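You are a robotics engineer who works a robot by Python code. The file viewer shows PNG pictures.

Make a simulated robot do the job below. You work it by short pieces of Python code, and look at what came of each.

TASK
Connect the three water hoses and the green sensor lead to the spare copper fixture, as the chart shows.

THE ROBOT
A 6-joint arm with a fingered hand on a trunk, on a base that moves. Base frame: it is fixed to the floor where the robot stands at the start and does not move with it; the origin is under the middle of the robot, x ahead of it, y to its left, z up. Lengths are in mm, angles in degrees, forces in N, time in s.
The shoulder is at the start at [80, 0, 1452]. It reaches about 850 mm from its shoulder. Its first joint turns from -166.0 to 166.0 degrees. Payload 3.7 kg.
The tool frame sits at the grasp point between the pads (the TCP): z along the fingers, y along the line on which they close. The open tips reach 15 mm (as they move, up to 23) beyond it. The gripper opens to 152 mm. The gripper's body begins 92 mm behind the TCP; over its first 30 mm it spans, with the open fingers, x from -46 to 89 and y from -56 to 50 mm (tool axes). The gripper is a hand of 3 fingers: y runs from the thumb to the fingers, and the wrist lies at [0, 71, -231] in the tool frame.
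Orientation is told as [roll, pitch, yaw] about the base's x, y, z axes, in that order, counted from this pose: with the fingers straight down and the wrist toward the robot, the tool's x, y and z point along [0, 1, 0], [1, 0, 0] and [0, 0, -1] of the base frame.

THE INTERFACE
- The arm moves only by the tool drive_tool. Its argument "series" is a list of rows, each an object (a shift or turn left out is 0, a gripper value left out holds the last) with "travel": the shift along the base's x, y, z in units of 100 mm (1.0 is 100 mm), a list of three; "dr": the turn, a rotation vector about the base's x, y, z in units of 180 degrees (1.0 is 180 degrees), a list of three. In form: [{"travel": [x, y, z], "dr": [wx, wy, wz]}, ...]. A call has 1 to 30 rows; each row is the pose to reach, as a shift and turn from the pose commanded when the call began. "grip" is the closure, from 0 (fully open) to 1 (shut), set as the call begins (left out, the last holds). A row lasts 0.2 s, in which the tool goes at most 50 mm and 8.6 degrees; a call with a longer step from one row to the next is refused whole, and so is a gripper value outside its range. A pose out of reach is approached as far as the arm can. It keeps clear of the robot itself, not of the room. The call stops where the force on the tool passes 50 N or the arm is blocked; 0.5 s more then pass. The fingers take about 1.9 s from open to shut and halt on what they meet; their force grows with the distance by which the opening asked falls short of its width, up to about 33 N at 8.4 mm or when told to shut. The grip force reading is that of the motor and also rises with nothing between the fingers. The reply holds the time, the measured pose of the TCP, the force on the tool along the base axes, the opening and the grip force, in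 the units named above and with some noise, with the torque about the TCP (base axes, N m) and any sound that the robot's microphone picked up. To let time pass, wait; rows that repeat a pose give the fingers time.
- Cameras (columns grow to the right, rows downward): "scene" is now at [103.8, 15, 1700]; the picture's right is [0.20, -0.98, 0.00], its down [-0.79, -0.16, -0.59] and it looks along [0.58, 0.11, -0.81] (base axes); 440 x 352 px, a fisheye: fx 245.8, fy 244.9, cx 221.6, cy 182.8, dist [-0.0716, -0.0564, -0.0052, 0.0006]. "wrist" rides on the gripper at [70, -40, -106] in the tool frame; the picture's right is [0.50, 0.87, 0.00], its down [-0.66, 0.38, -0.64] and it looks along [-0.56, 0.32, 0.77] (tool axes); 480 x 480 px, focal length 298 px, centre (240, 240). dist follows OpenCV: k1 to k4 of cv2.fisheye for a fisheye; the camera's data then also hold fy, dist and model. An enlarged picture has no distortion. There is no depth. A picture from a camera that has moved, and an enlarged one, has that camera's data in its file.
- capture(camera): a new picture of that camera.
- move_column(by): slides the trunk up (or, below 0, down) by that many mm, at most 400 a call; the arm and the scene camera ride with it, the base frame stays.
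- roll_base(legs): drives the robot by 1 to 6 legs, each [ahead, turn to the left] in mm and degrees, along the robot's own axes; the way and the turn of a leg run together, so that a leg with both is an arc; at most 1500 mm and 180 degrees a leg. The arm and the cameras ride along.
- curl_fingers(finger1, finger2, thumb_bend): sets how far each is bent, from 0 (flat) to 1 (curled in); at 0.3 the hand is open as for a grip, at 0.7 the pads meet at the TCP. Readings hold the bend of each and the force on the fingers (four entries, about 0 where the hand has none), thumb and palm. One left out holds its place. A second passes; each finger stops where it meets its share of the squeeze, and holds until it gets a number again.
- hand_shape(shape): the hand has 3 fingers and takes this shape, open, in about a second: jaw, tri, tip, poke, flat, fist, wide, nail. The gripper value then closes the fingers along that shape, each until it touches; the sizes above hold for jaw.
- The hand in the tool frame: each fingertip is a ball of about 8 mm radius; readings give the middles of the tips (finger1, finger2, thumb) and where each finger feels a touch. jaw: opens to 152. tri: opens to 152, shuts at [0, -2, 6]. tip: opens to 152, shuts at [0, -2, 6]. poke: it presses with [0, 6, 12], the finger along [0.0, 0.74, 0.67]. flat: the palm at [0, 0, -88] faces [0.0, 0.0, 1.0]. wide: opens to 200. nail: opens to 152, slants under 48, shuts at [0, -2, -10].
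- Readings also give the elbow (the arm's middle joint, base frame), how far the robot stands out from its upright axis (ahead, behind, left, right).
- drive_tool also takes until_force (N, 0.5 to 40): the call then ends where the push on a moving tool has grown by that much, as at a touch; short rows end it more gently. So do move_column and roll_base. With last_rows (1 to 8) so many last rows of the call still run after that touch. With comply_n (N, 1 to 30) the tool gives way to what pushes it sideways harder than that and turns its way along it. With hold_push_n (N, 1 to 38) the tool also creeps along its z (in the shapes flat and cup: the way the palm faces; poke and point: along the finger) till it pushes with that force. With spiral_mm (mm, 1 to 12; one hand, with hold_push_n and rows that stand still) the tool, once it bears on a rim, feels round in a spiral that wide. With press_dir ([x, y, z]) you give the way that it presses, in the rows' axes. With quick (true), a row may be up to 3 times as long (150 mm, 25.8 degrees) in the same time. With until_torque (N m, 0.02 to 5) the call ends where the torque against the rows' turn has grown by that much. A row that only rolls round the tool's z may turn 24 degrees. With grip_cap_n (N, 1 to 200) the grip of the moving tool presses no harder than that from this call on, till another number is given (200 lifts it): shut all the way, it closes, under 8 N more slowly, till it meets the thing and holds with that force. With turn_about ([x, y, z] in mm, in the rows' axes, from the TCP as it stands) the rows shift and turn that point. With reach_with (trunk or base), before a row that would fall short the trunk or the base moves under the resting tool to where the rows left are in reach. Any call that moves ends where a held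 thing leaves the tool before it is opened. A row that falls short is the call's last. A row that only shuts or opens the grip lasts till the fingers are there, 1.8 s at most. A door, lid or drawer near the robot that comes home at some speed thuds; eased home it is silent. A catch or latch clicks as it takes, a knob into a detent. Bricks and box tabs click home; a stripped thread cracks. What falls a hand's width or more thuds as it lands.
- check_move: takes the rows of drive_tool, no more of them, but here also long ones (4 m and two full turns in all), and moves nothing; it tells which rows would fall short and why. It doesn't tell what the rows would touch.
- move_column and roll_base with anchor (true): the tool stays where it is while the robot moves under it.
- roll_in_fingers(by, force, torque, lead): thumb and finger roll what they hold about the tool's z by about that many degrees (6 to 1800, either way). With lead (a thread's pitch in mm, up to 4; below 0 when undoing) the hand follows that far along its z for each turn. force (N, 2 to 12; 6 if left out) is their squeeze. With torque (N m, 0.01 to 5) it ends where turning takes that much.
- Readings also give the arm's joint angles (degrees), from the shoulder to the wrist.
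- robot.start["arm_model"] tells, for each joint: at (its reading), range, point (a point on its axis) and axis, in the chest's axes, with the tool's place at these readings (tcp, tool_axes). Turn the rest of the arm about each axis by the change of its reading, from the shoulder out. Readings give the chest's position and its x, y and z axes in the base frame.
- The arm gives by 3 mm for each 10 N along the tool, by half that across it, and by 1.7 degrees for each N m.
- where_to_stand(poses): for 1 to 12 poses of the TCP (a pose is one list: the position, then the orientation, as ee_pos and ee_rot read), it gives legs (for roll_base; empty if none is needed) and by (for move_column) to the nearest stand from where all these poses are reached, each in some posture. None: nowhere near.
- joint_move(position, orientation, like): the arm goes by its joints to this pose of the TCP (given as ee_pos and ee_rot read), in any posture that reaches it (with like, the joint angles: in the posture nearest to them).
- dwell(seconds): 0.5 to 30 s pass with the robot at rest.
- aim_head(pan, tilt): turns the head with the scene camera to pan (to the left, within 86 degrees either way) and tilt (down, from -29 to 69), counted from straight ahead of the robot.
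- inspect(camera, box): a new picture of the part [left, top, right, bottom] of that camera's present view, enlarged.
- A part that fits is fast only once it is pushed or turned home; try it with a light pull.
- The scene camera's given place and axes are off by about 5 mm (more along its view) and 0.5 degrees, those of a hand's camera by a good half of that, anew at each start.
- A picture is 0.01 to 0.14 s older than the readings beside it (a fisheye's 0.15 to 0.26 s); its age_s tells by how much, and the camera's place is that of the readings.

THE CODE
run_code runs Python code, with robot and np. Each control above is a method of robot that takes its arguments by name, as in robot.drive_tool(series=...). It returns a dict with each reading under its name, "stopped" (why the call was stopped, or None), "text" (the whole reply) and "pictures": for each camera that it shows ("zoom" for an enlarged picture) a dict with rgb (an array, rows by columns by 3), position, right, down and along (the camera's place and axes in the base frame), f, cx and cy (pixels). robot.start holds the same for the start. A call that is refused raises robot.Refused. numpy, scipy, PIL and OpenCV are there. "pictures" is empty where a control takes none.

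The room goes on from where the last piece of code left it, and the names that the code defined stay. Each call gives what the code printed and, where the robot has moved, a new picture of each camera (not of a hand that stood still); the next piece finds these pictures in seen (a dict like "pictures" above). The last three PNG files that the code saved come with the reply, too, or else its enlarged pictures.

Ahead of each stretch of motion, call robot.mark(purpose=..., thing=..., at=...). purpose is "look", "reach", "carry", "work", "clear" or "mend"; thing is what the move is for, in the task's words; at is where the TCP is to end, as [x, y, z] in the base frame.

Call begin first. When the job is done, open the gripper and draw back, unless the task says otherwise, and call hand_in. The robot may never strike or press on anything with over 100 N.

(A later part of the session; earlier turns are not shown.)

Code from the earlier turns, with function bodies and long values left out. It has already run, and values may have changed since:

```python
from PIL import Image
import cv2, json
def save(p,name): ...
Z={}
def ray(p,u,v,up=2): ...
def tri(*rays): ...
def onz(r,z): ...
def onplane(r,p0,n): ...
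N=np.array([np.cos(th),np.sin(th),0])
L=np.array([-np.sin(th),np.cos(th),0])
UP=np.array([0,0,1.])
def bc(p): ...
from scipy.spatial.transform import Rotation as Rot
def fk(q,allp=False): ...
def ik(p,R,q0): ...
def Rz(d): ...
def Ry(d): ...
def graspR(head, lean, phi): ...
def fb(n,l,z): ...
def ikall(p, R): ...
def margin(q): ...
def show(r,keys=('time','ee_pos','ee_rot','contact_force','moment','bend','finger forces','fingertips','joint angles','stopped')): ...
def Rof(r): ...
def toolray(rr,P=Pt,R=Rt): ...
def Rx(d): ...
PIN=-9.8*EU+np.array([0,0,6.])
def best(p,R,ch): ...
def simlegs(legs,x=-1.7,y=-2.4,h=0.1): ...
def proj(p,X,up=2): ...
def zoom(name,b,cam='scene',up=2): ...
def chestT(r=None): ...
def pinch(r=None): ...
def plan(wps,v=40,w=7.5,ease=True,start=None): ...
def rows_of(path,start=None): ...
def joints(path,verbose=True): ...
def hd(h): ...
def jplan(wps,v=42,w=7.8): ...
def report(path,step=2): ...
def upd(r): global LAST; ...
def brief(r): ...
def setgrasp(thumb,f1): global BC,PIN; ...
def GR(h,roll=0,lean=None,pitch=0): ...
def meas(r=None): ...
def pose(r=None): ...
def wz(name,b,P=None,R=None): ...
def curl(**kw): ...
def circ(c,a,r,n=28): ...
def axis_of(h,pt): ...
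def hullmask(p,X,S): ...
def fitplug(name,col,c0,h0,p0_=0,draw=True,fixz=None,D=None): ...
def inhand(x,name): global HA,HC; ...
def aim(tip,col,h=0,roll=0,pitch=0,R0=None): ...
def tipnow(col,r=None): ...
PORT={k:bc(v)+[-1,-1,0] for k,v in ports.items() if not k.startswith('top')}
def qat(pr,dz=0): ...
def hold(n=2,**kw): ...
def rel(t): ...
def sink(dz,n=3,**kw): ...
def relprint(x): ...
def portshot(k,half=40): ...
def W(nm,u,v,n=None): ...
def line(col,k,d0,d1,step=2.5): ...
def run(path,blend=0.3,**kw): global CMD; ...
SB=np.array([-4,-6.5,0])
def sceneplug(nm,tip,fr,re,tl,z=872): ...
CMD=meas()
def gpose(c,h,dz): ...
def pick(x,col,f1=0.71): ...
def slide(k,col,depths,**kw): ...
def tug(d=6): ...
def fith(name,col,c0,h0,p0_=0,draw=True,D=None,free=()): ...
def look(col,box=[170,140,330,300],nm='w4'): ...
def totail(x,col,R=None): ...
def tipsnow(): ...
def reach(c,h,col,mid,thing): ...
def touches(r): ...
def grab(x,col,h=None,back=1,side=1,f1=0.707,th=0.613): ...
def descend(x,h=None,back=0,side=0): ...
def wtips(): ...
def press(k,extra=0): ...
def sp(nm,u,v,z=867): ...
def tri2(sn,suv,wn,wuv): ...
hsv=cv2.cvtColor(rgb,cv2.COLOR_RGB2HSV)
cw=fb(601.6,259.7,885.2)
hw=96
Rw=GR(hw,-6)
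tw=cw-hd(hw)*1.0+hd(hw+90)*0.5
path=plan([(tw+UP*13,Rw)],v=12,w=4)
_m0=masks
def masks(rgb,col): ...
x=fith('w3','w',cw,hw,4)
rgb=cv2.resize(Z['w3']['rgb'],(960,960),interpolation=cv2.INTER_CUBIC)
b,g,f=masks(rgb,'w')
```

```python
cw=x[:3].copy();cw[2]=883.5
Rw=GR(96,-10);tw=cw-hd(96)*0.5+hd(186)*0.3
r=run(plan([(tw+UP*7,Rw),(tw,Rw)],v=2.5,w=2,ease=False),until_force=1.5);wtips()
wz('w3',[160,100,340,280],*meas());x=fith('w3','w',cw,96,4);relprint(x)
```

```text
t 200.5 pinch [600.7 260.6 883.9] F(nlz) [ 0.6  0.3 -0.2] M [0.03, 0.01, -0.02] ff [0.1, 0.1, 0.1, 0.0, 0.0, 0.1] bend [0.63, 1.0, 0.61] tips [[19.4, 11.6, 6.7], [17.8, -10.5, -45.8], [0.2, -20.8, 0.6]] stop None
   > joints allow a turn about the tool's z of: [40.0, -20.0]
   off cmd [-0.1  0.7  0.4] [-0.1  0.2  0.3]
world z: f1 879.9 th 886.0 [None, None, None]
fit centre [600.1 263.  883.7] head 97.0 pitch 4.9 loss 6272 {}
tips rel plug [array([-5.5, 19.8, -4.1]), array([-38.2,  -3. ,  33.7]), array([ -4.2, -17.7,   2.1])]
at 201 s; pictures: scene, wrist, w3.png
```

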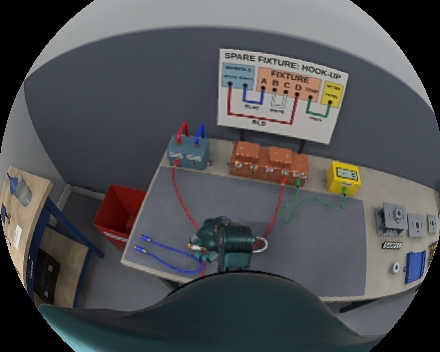

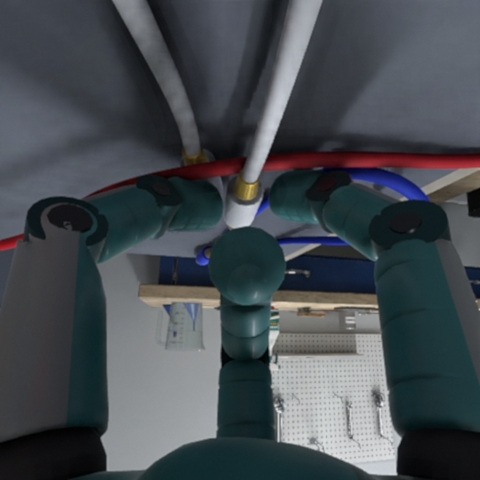

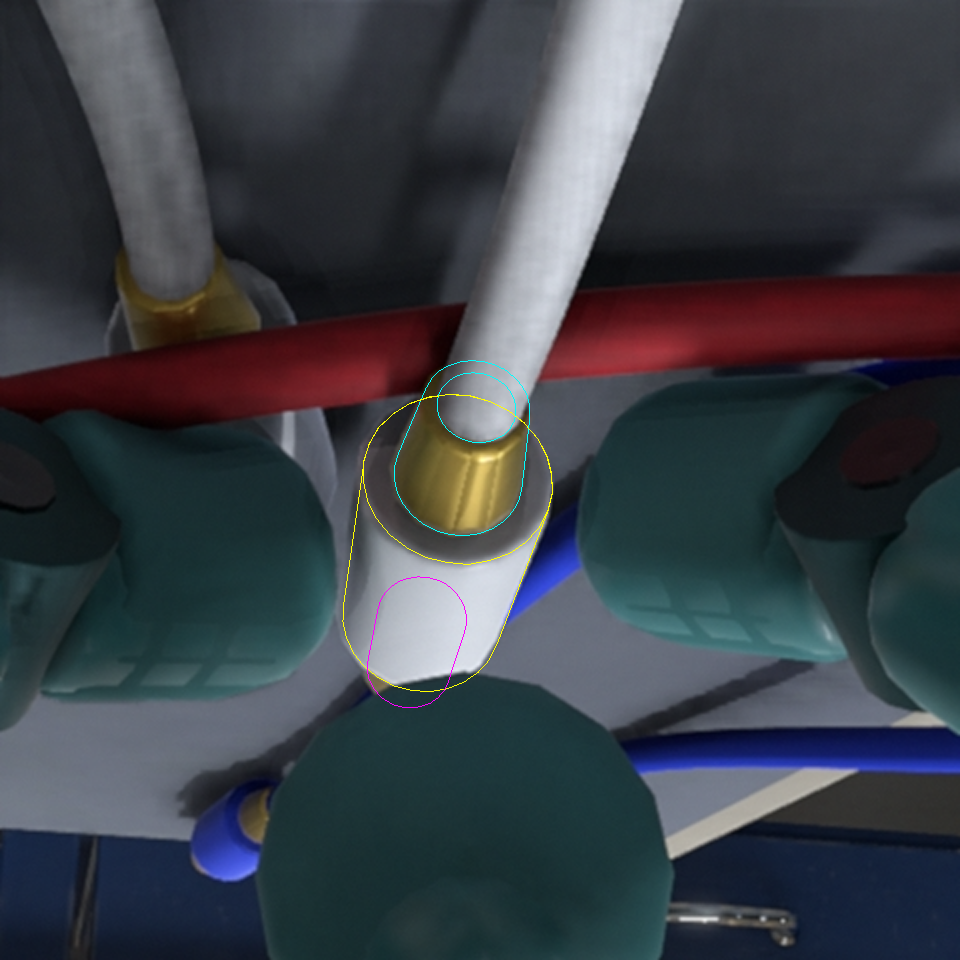

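```python
r=curl(finger1=0.715,thumb_bend=0.615);wtips()
if r['finger forces'][0]<1 and r['bend'][0]<0.69: r=curl(finger1=0.715,thumb_bend=0.615);wtips()
wz('w4',[170,120,330,280]);x=fith('w4','w',x[:3]+hd(6)*2,x[3]-5,3);relprint(x);inhand(x,'w4')
```

```text
t 201.7 pinch [600.7 260.6 883.8] F(nlz) [ 0.  -0.3  0.1] M [-0.01, -0.01, 0.02] ff [9.8, 0.0, 0.0, 0.0, 10.3, 0.1] bend [0.71, 1.0, 0.6] tips [[5.3, 3.2, 5.6], [17.8, -10.5, -45.8], [0.0, -21.2, -0.4]] stop None
   > touch: [[5.1, -3.1, 5.9], -, [2.2, -16.1, 3.3]]
world z: f1 885.7 th 886.7 [array([-0.2, -6.3,  0.3]), None, array([2.2, 5.1, 3.7])]
fit centre [606.3 262.2 885.7] head 78.1 pitch 6.4 loss 8756 {}
tips rel plug [array([-0.5, 13. , -0.2]), array([-34.7,  -9.8,  31.8]), array([  0.8, -12.5,   0.9])]
in hand: off [ 1.5 -6.1  1. ] yaw -18.7 pitch 3.3
at 202 s; pictures: scene, wrist, w4.png
```

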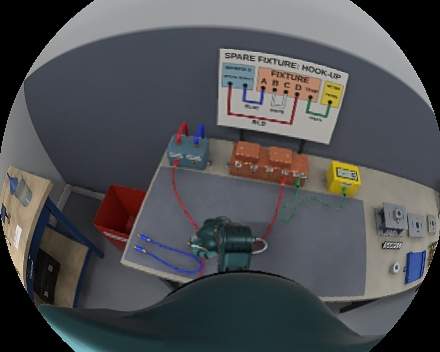

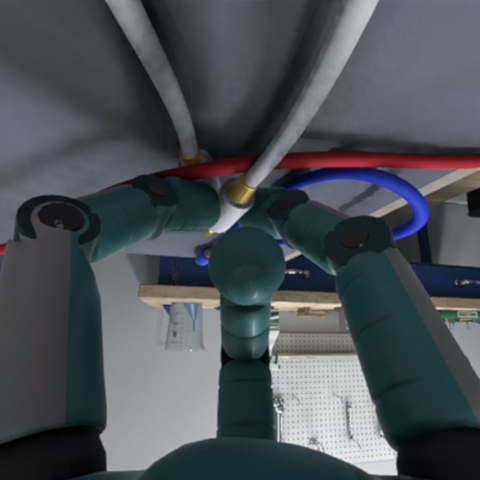

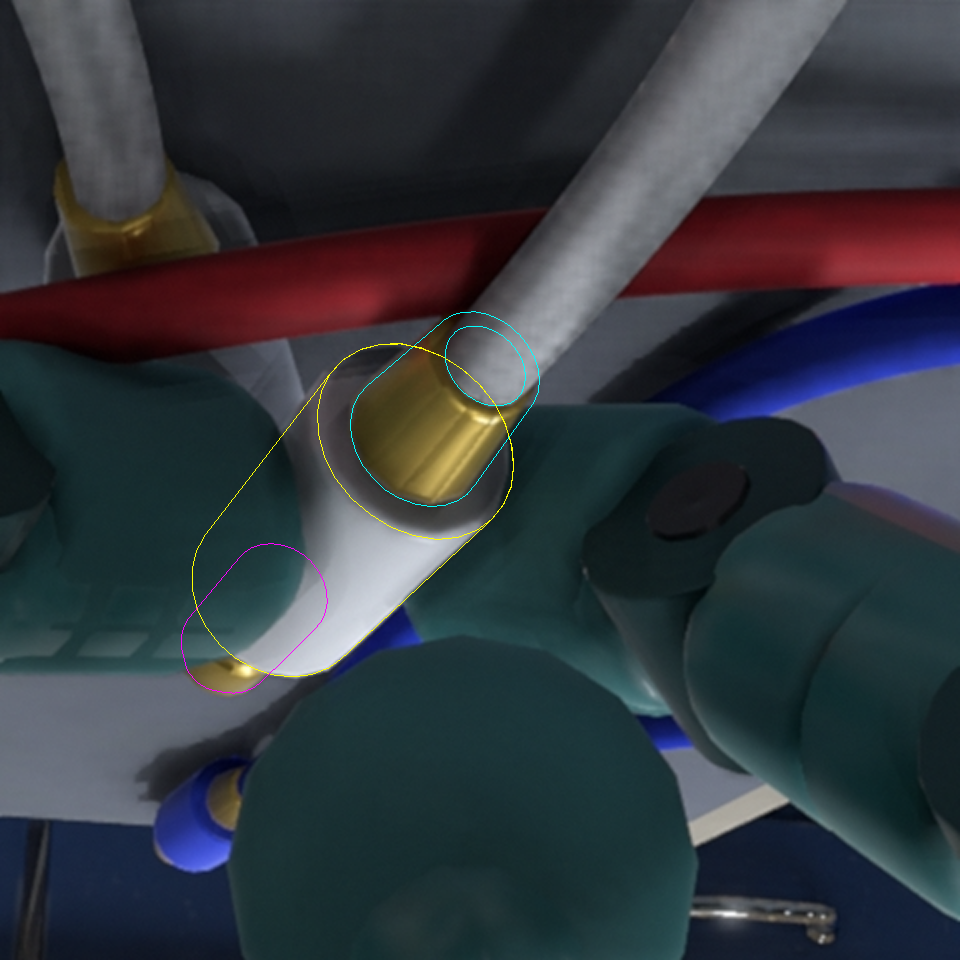

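```python
PORT['C']=np.array([906,76.9,902.1])
P,R=CMD;p=P+R@PIN
end=aim(fb(*PORT['C'])-N*12,'w',roll=-5)
print(bc(end[0]),qat(end))
path=plan([(p+UP*5,R),(p+UP*16+N*8,GR(94,-9)),(fb(680,255,905),GR(78,-7)),(fb(755,225,905),GR(56,-6)),(fb(820,160,905),GR(36,-5)),(end[0]-N*8+L*14+UP*1,GR(21,-5)),end],v=20,w=5.5)
joints(path)
robot.mark(purpose='carry',thing='white hose plug to fixture C',at=list(path[-1][0]))
r=run(path);wtips()
if not r['stopped']: x=look('w')
zoom('s1',[150,150,330,300])
```

```text
[861.1  82.1 900.8] [  5.  26.   0.  91. -21. -95. -86.]
rows 20 min margin 14.4 max step [1. 3. 0. 4. 3. 2. 4.] end [  5.  26.   0.  91. -21. -95. -86.]
t 206.0 pinch [862.   82.9 900.8] F(nlz) [-1.3  1.2 -0.3] M [0.02, -0.04, 0.0] ff [10.5, 0.0, 0.0, 0.0, 10.4, 0.1] bend [0.71, 1.0, 0.6] tips [[4.9, 3.2, 5.1], [17.8, -10.5, -45.8], [0.5, -20.0, -2.0]] stop None
   > touch: [[4.0, -2.8, 4.9], -, [2.3, -15.8, 4.0]]
   > joints allow a turn about the tool's z of: [40.0, -80.0]
   off cmd [0.9 0.8 0. ] [ 0.2 -0.1  0. ]
world z: f1 903.5 th 903.7 [array([-0.9, -6. , -0.2]), None, array([1.8, 4.2, 6. ])]
fit centre [868.8  78.6 900.7] head -3.2 pitch 8.0 loss 12372 {}
tips rel plug [array([-4.6, 10.9,  2.8]), array([-32.5, -15.8,  36.4]), array([ -3.2, -13.4,   2.9])]
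in hand: off [ 5.9 -5.8  0. ] yaw -22.7 pitch 10.9
nose tip [898.   77.  904.8]
at 206 s; pictures: scene, wrist, w4.png, s1.png
```

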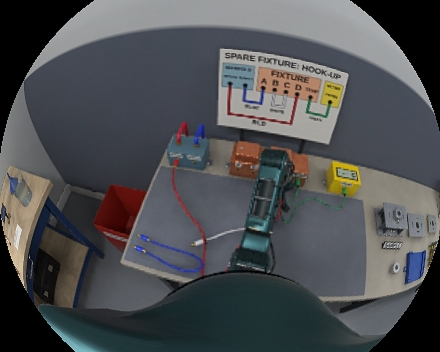

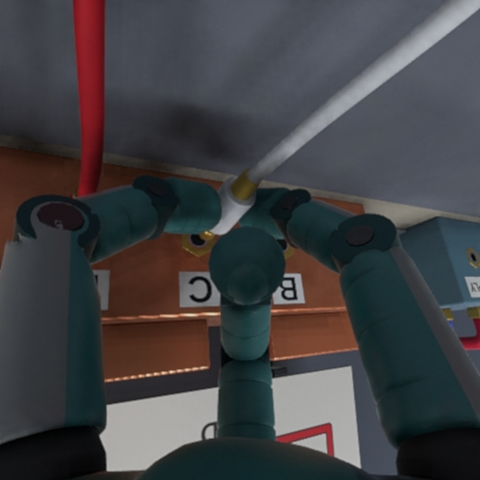

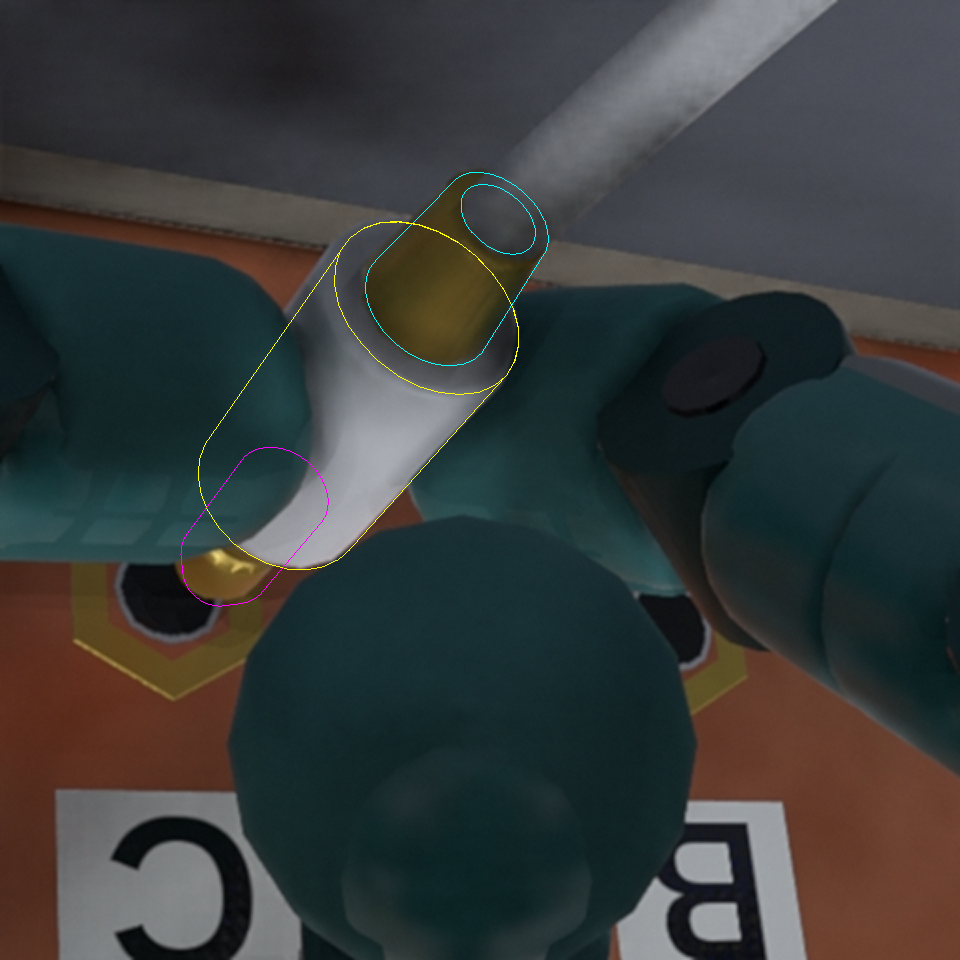

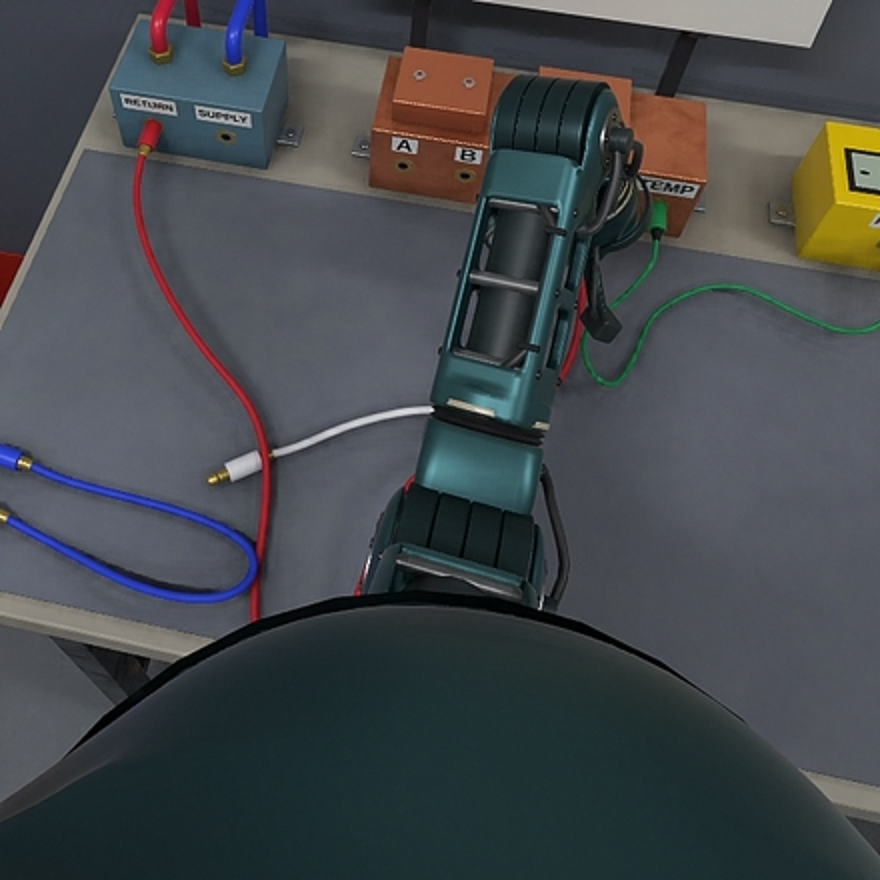

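```python
print('C hex',W('w4',174,699),'hole',W('w4',169,585),'B lab',W('w4',783,802)-[0,11.2,19.1],'B hex',W('w4',746,678)-[0,9.05,5.22])
x[4]=7;inhand(x,'w4')
PORT['C']=(W('w4',174,699)-[0,0,10.45]+PORT['C'])/2
end=aim(fb(*PORT['C'])-N*4,'w',R0=CMD[1]);print(bc(end[0]),qat(end),np.degrees(Rot.from_matrix(end[1]@CMD[1].T).as_rotvec()))
pa=plan([end],v=6,w=3.5)
r=run(pa+[pa[-1]]*2);wtips()
x=look('w')
```

```text
C hex [906.   76.1 913.2] hole [906.   76.1 902.3] B lab [906.  130.7 902.5] B hex [906.  130.5 903. ]
in hand: off [ 5.9 -5.8  0. ] yaw -22.6 pitch 9.9
[865.   79.8 903.4] [  6.  32.   0.  83. -21. -98. -91.] [-1.3  6.9  3.2]
t 207.7 pinch [862.9  81.7 903.8] F(nlz) [-1.6  0.6 -0.5] M [0.04, 0.0, -0.04] ff [10.4, 0.0, 0.1, 0.0, 10.4, 0.1] bend [0.71, 1.0, 0.6] tips [[4.9, 3.2, 5.1], [17.8, -10.5, -45.8], [0.5, -20.0, -2.0]] stop None
   > touch: [[5.9, -3.3, 6.2], -, [2.3, -16.3, 3.6]]
   > joints allow a turn about the tool's z of: [30.0, -80.0]
   off cmd [-2.   2.   0.4] [-0.1  0.1 -0.3]
world z: f1 906.1 th 906.2 [array([ 1. , -6.5,  1.1]), None, array([1.8, 3.7, 5.6])]
fit centre [871.8  76.2 902.3] head -1.3 pitch 3.0 loss 13967 {}
tips rel plug [array([-4.7, 11.9,  3.5]), array([-30.6, -15.6,  41.1]), array([ -2.7, -12.7,   3.6])]
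in hand: off [ 5.5 -6.7 -0.3] yaw -24.2 pitch 12.7
nose tip [901.3  75.5 903.9]
at 208 s; pictures: scene, wrist, w4.png
```

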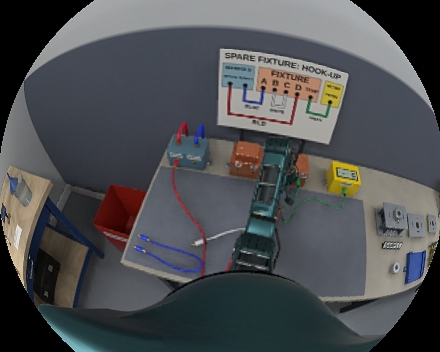

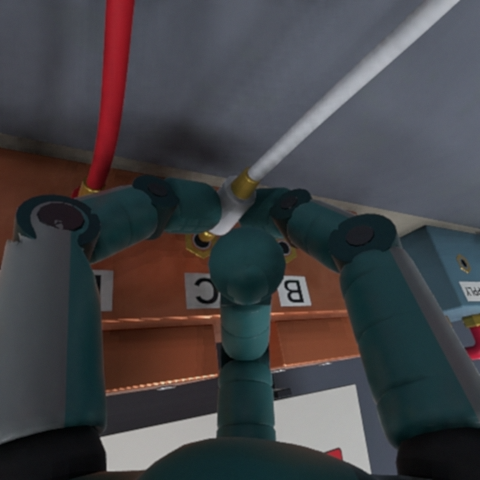

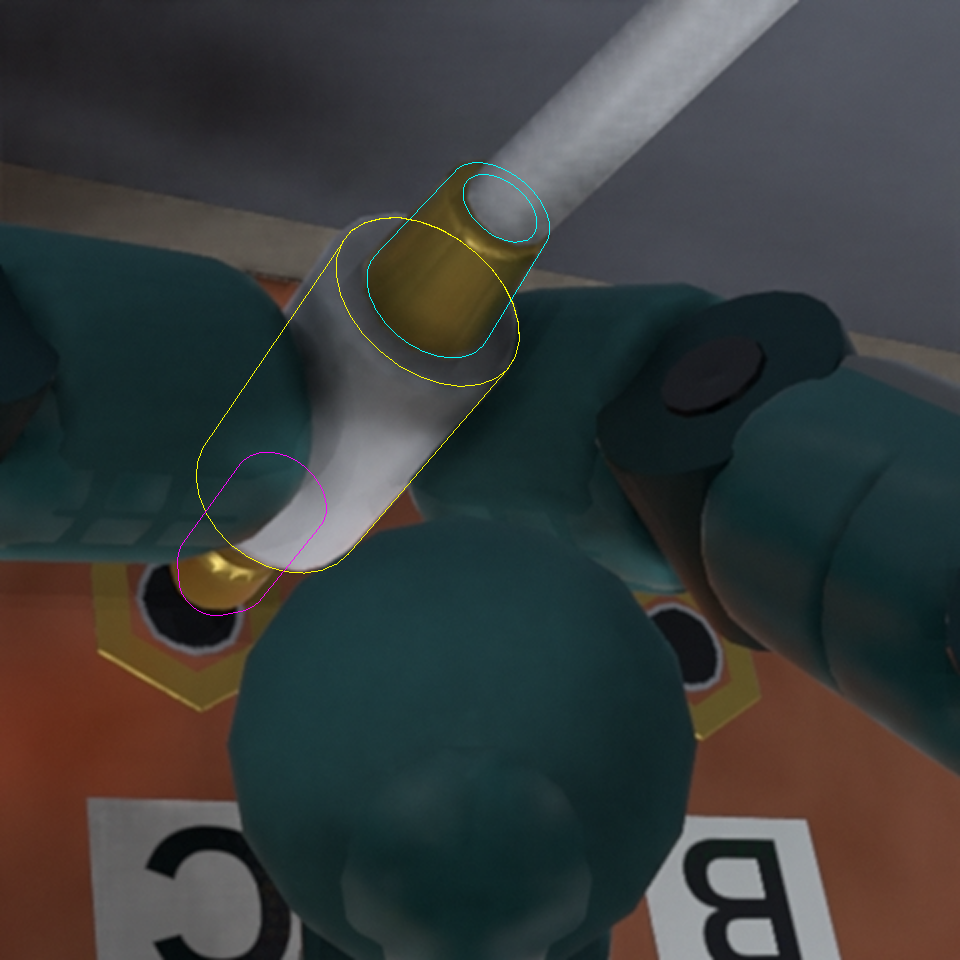

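```python
c_=W('w4',201,711)-[0,0,10.45];b_=W('w4',700,740)-[0,0,10.45];print(c_,W('w4',193,602),'B',b_)
PORT['C']=c_;x[4]=2.3;inhand(x,'w4');print(bc(tipnow('w')))
robot.mark(purpose='work',thing='white hose plug into fixture C',at=list(CMD[0]+N*17))
r=slide('C','w',(-3,-1,1,3,5,7,9,11,12.5),until_force=6);wtips()
wz('w4',[170,140,330,300],*meas());x=fith('w4','w',x[:3]+N*13,0,2);relprint(x)
```

```text
[906.   76.1 902.6] [906.   76.3 902.4] B [906.  130.1 902.7]
in hand: off [ 5.5 -6.7 -0.3] yaw -24.1 pitch 12.1
[901.3  75.5 903.5]
t 209.8 pinch [879.4  80.5 903.7] F(nlz) [-5.3  0.8 -0.3] M [0.0, 0.07, -0.06] ff [9.9, 0.0, 0.0, 0.0, 9.3, 0.0] bend [0.71, 1.0, 0.6] tips [[4.9, 3.2, 5.1], [17.8, -10.5, -45.8], [0.5, -20.0, -2.0]] stop None
   > touch: [[4.4, -2.2, 4.2], -, [2.0, -16.4, 4.0]]
   > joints allow a turn about the tool's z of: [50.0, -80.0]
   off cmd [-2.1  0.3 -0.4] [ 0.   0.2 -0. ]
world z: f1 906.0 th 906.0 [array([-0.5, -5.4, -0.9]), None, array([1.5, 3.6, 6. ])]
fit centre [886.6  77.3 901.7] head -0.6 pitch 1.7 loss 14630 {}
tips rel plug [array([-2.3, 10.6,  4.6]), array([-27.3, -17.1,  43.3]), array([ -0. , -13.9,   4.6])]
at 210 s; pictures: scene, wrist, w4.png
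```

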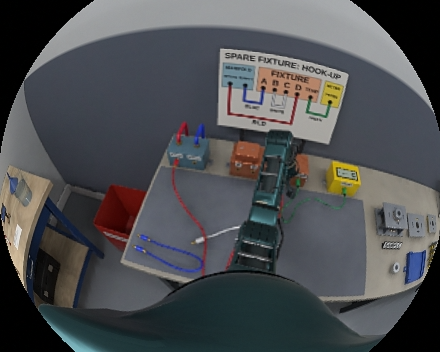

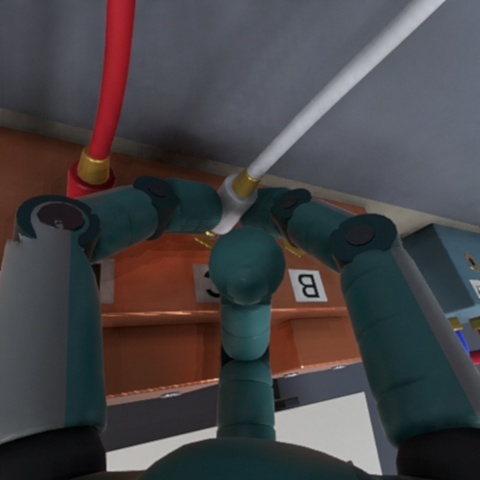

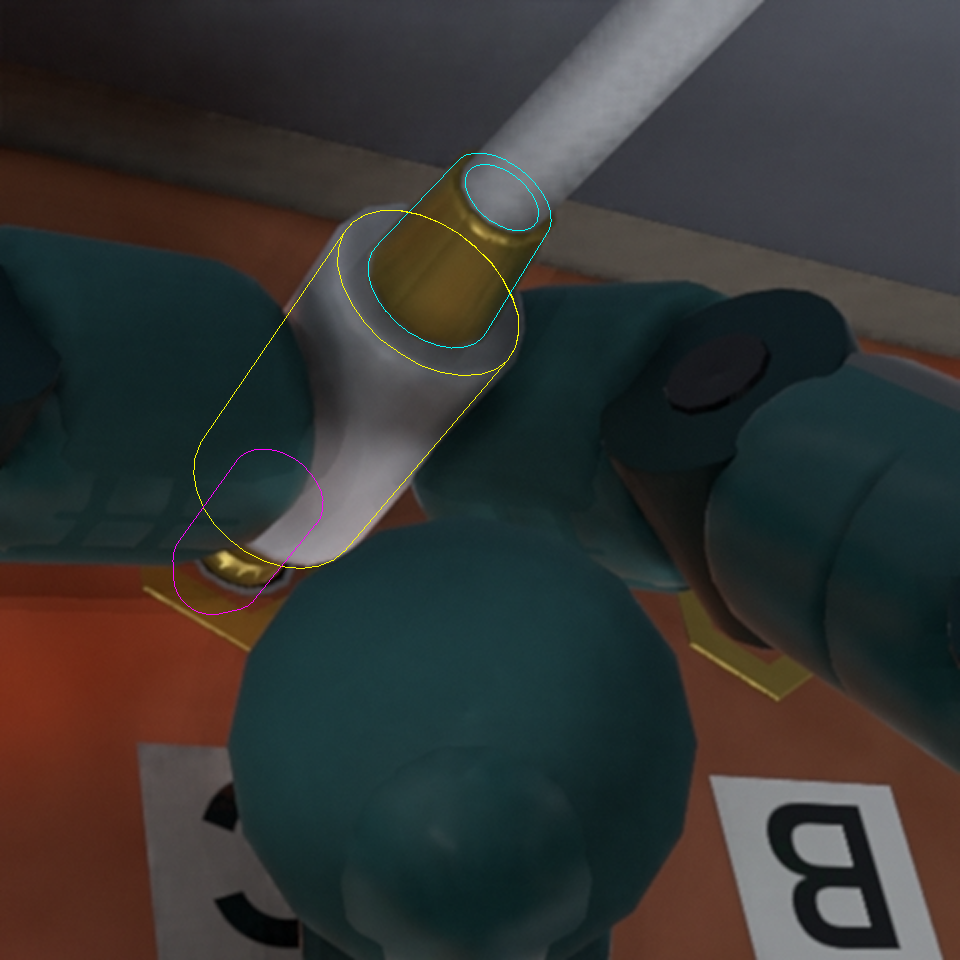

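```python
x[:3]=fb(886.3,77.0,902.0);x[3]=-2;x[4]=2
curl(finger1=0.625,thumb_bend=0.59)
x=totail(x,'w')
```

```text
t 210.7 pinch [881.6  79.3 905.2] F(nlz) [-1.7 -0.   0. ] M [0.01, 0.03, -0.01] ff [0.0, 0.1, 0.0, 0.0, 0.0, 0.0] bend [0.62, 1.0, 0.6] tips [[20.5, 11.7, 6.1], [17.8, -10.5, -45.8], [-0.3, -22.9, 0.8]] stop None
t 213.0 pinch [861.4  74.3 900.3] F(nlz) [-0.1 -0.5 -1.1] M [0.0, -0.01, 0.0] ff [0.1, 0.0, 0.0, 0.1, 0.0, 0.0] bend [0.62, 1.0, 0.61] tips [[20.5, 11.7, 6.1], [17.8, -10.5, -45.8], [-0.4, -22.3, 1.6]] stop None
   > joints allow a turn about the tool's z of: [30.0, -100.0]
   off cmd [-0.  -0.3  0.9] [-0.  -0.2  0. ]
fit centre [909.6  80.2 909.1] head -3.5 pitch -51.4 loss 936 {}
tips rel plug [array([-23.2,   7.5, -12. ]), array([-72.7,  -9.4,  25.2]), array([-22.6, -17.3,  -9.3])]
at 213 s; pictures: scene, wrist, w5.png
```

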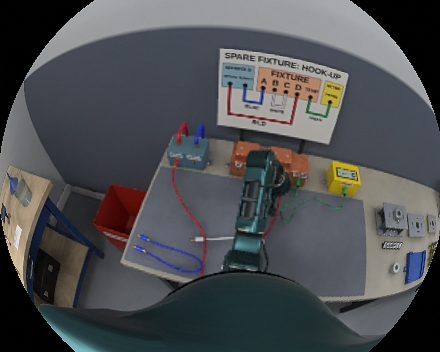

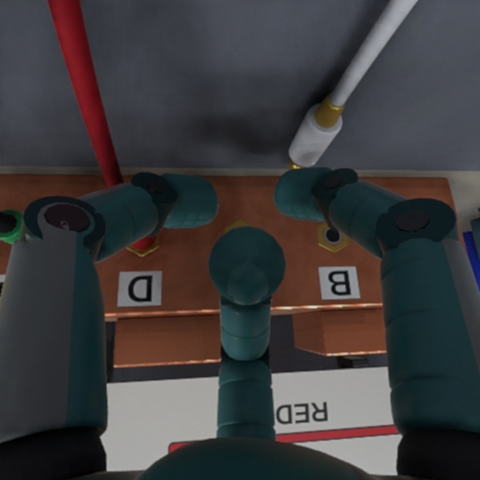

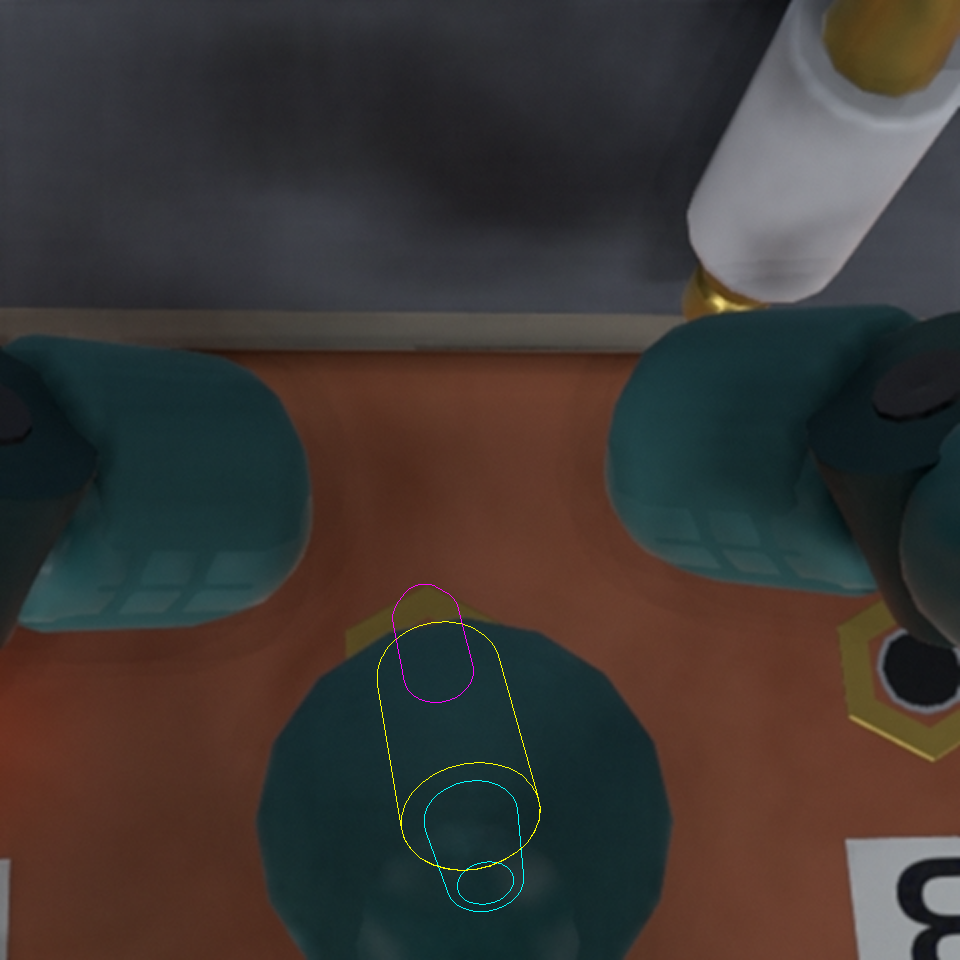

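```python
wz('w3',[230,30,410,210]);x2=fith('w3','w',fb(845,112,872),-12)
zoom('s2',[175,205,255,280]);zoom('s1',[215,180,315,280])
```

```text
fit centre [853.9 107.1 872.1] head -2.9 pitch 1.0 loss 7433 {}
at 213 s; pictures: w3.png, s2.png, s1.png
```

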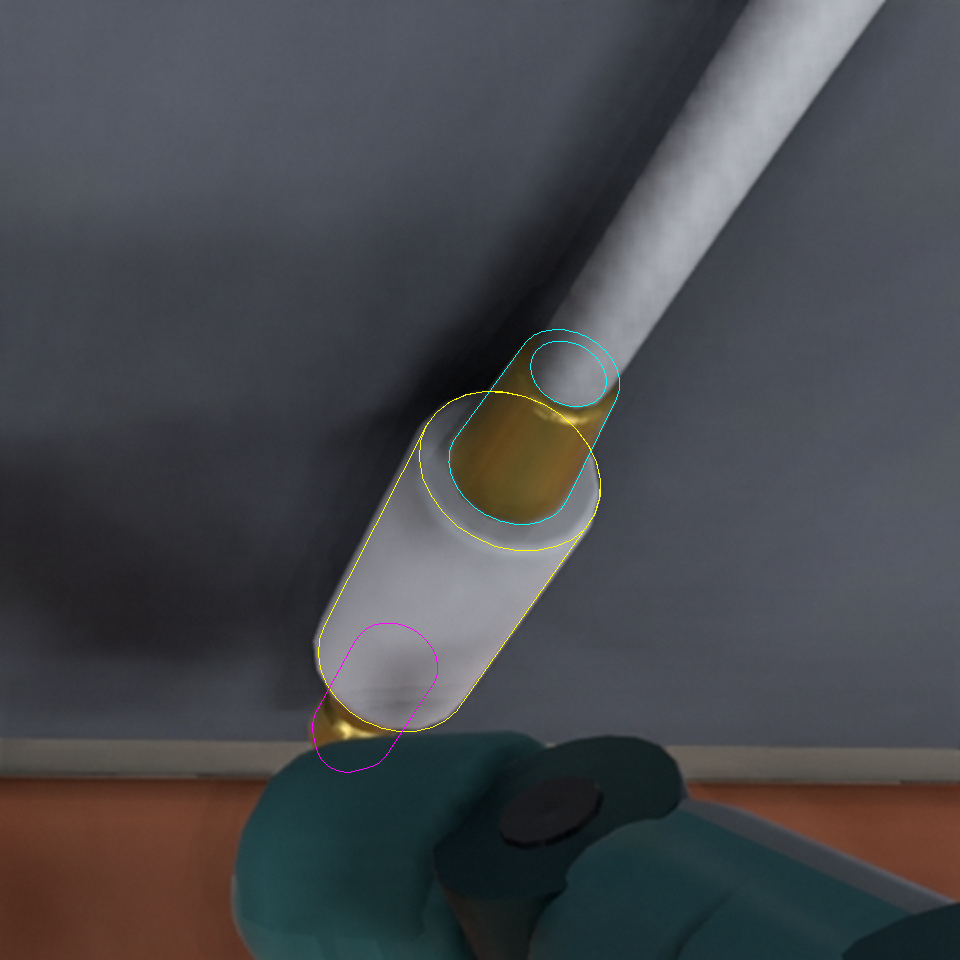

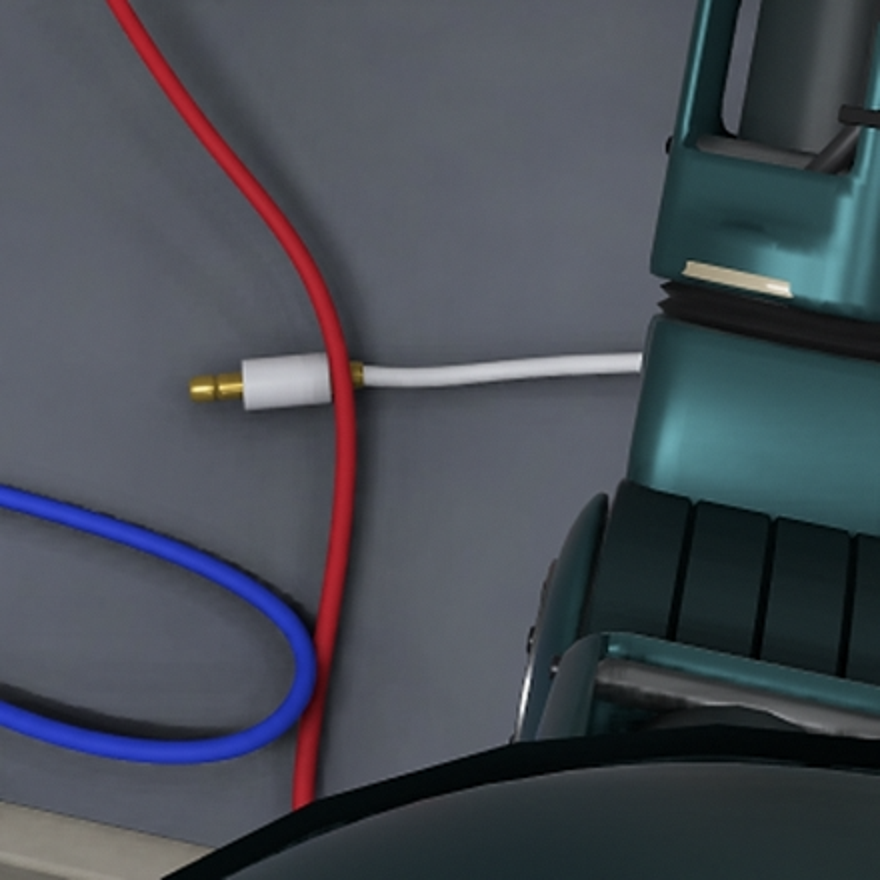

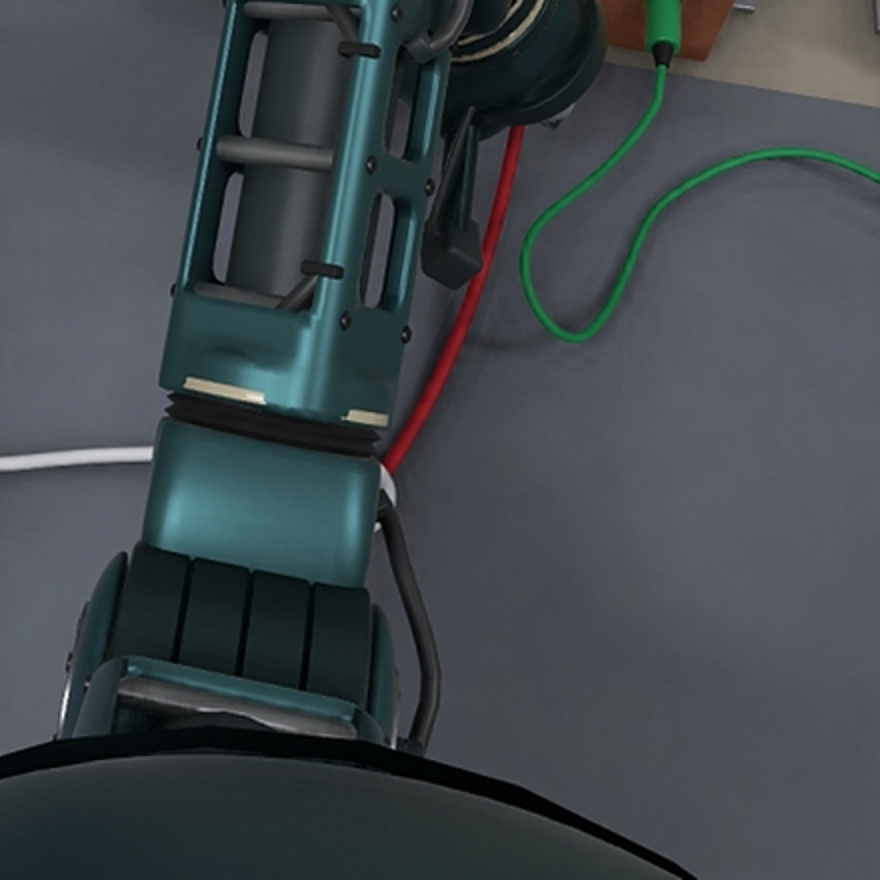

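```python
for q,z in (((235,180),868),((300,260),872),((336,345),879),((342,385),880),((346,440),879),((343,500),876),((335,580),871),((322,680),867),((303,800),867)):
    print(q,sp('s2',*q,z).round(1))
print('w1',[sp('s2',*q,872).round(1) for q in ((190,388),(243,385),(330,377),(363,375),(500,370),(640,362))])
print('blue',[sp('s2',*q,867).round(1) for q in ((0,495),(150,540),(260,595),(308,670),(260,740),(150,750))])
print('loop',sp('s1',388,492,872))
for n,l in ((598,238),(598,310),(650,255)):
  for h in (0,12,30):
    print(n,l,h,[qat((fb(n,l,z),GR(h))) for z in (877,905)],[qat((fb(n,l,z),GR(h,lean=25))) for z in (877,905)])
```

```text
(235, 180) [695.7 293.8 868. ]
(300, 260) [671.5 265.8 872. ]
(336, 345) [643.8 246.9 879. ]
(342, 385) [631.5 241.9 880. ]
(346, 440) [615.7 236.8 879. ]
(343, 500) [599.2 233.6 876. ]
(335, 580) [577.7 230.9 871. ]
(322, 680) [550.8 228.  867. ]
(303, 800) [518.6 225.1 867. ]
w1 [array([624.4, 287.4, 872. ]), array([628.6, 272.2, 872. ]), array([636.4, 247.3, 872. ]), array([639. , 237.8, 872. ]), array([649. , 197.9, 872. ]), array([660.2, 157.1, 872. ])]
blue [array([583. , 333.8, 867. ]), array([579.2, 286.9, 867. ]), array([570.3, 251.4, 867. ]), array([552.7, 232.6, 867. ]), array([531.5, 240.8, 867. ]), array([522.7, 269.8, 867. ])]
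loop [663.4  62.6 872. ]
598 238 0 [array([ -40.,  -13.,    0.,  134.,  -34., -122.,  -32.]), array([ -40.,  -10.,    0.,  139.,  -36., -128.,  -37.])] [array([ -33.,   -5.,    0.,  131.,  -31., -132.,  -43.]), array([ -33.,   -2.,    0.,  136.,  -34., -138.,  -49.])]
598 238 12 [array([ -35.,  -15.,    0.,  136.,  -31., -114.,  -46.]), array([ -35.,  -13.,    0.,  141.,  -33., -120.,  -50.])] [array([ -31.,   -7.,    0.,  133.,  -30., -126.,  -56.]), array([ -31.,   -4.,    0.,  137.,  -33., -132.,  -61.])]
598 238 30 [array([ -25.,  -17.,    0.,  138.,  -23., -102.,  -68.]), array([ -25.,  -15.,    0.,  143.,  -24., -109.,  -71.])] [array([ -26.,   -8.,    0.,  134.,  -27., -117.,  -75.]), array([ -26.,   -5.,    0.,  138.,  -29., -124.,  -79.])]
598 310 0 [array([ -52.,   -4.,    0.,  126.,  -34., -128.,  -22.]), array([ -52.,   -1.,    0.,  130.,  -38., -134.,  -27.])] [array([ -45.,    2.,    0.,  123.,  -29., -136.,  -31.]), array([ -45.,    5.,    0.,  127.,  -33., -142.,  -36.])]
598 310 12 [array([ -49.,   -7.,    0.,  129.,  -33., -121.,  -35.]), array([ -49.,   -4.,    0.,  133.,  -36., -127.,  -40.])] [array([ -44.,    1.,    0.,  125.,  -31., -131.,  -44.]), array([ -44.,    3.,    0.,  129.,  -34., -137.,  -49.])]
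598 310 30 [array([ -42.,  -10.,    0.,  132.,  -29., -110.,  -55.]), array([ -42.,   -7.,    0.,  137.,  -30., -116.,  -59.])] [array([ -40.,   -1.,    0.,  127.,  -29., -122.,  -63.]), array([ -40.,    1.,    0.,  131.,  -32., -128.,  -67.])]
650 255 0 [array([ -35.,   -4.,    0.,  126.,  -33., -120.,  -37.]), array([ -35.,   -1.,    0.,  130.,  -36., -126.,  -41.])] [array([ -30.,    3.,    0.,  122.,  -30., -130.,  -45.]), array([ -30.,    6.,    0.,  126.,  -33., -135.,  -50.])]
650 255 12 [array([ -31.,   -6.,    0.,  128.,  -30., -113.,  -50.]), array([ -31.,   -4.,    0.,  133.,  -32., -119.,  -54.])] [array([ -28.,    2.,    0.,  123.,  -30., -124.,  -58.]), array([ -28.,    5.,    0.,  127.,  -32., -130.,  -62.])]
650 255 30 [array([ -23.,   -8.,    0.,  130.,  -23., -103.,  -70.]), array([ -23.,   -5.,    0.,  134.,  -23., -109.,  -73.])] [array([ -24.,    1.,    0.,  125.,  -26., -116.,  -76.]), array([ -24.,    4.,    0.,  129.,  -28., -122.,  -80.])]
at 213 s; pictures: none, as the robot has not moved
```

```python
robot.mark(purpose='mend',thing='red hose lying over the white plug',at=list(fb(610,234,893)-GR(18)@PIN))
r=upd(robot.move_column(by=50));CMD=meas();print(r['chest position'],bc(pinch()))
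curl(finger1=0.655,thumb_bend=0.625)
path=plan([(fb(700,180,930),GR(22)),(fb(620,228,905),GR(20)),(fb(609,233,893),GR(18))],v=45,w=8)
joints(path)
r=run(path)
wz('w3',[140,80,340,280]);zoom('s2',[175,215,245,280]);zoom('s1',[150,150,330,300])
```

```text
[231.6, 167.6, 1379.9] [862.   75.7 949.5]
t 215.0 pinch [861.   74.6 950.3] F(nlz) [ 0.2  0.  -0.3] M [-0.03, 0.02, 0.0] ff [0.0, 0.1, 0.0, 0.0, 0.0, 0.0] bend [0.65, 1.0, 0.63] tips [[16.3, 9.1, 6.8], [17.8, -10.5, -45.8], [-0.1, -17.1, 0.7]] stop None
rows 9 min margin 11.6 max step [8. 6. 0. 9. 3. 1. 8.] end [ -29.  -17.    0.  130.  -27. -101.  -52.]
t 217.3 pinch [607.6 231.  892.9] F(nlz) [ 0.6 -0.4 -0.6] M [-0.01, 0.0, -0.02] ff [0.0, 0.0, 0.0, 0.0, 0.0, 0.0] bend [0.65, 1.0, 0.63] tips [[16.3, 9.1, 6.8], [17.8, -10.5, -45.8], [-0.1, -17.1, 0.7]] stop None
   > joints allow a turn about the tool's z of: [30.0, -20.0]
   off cmd [-1.4 -2.  -0.1] [ 0.1  0.3 -0.2]
at 217 s; pictures: scene, wrist, w3.png, s2.png, s1.png
```

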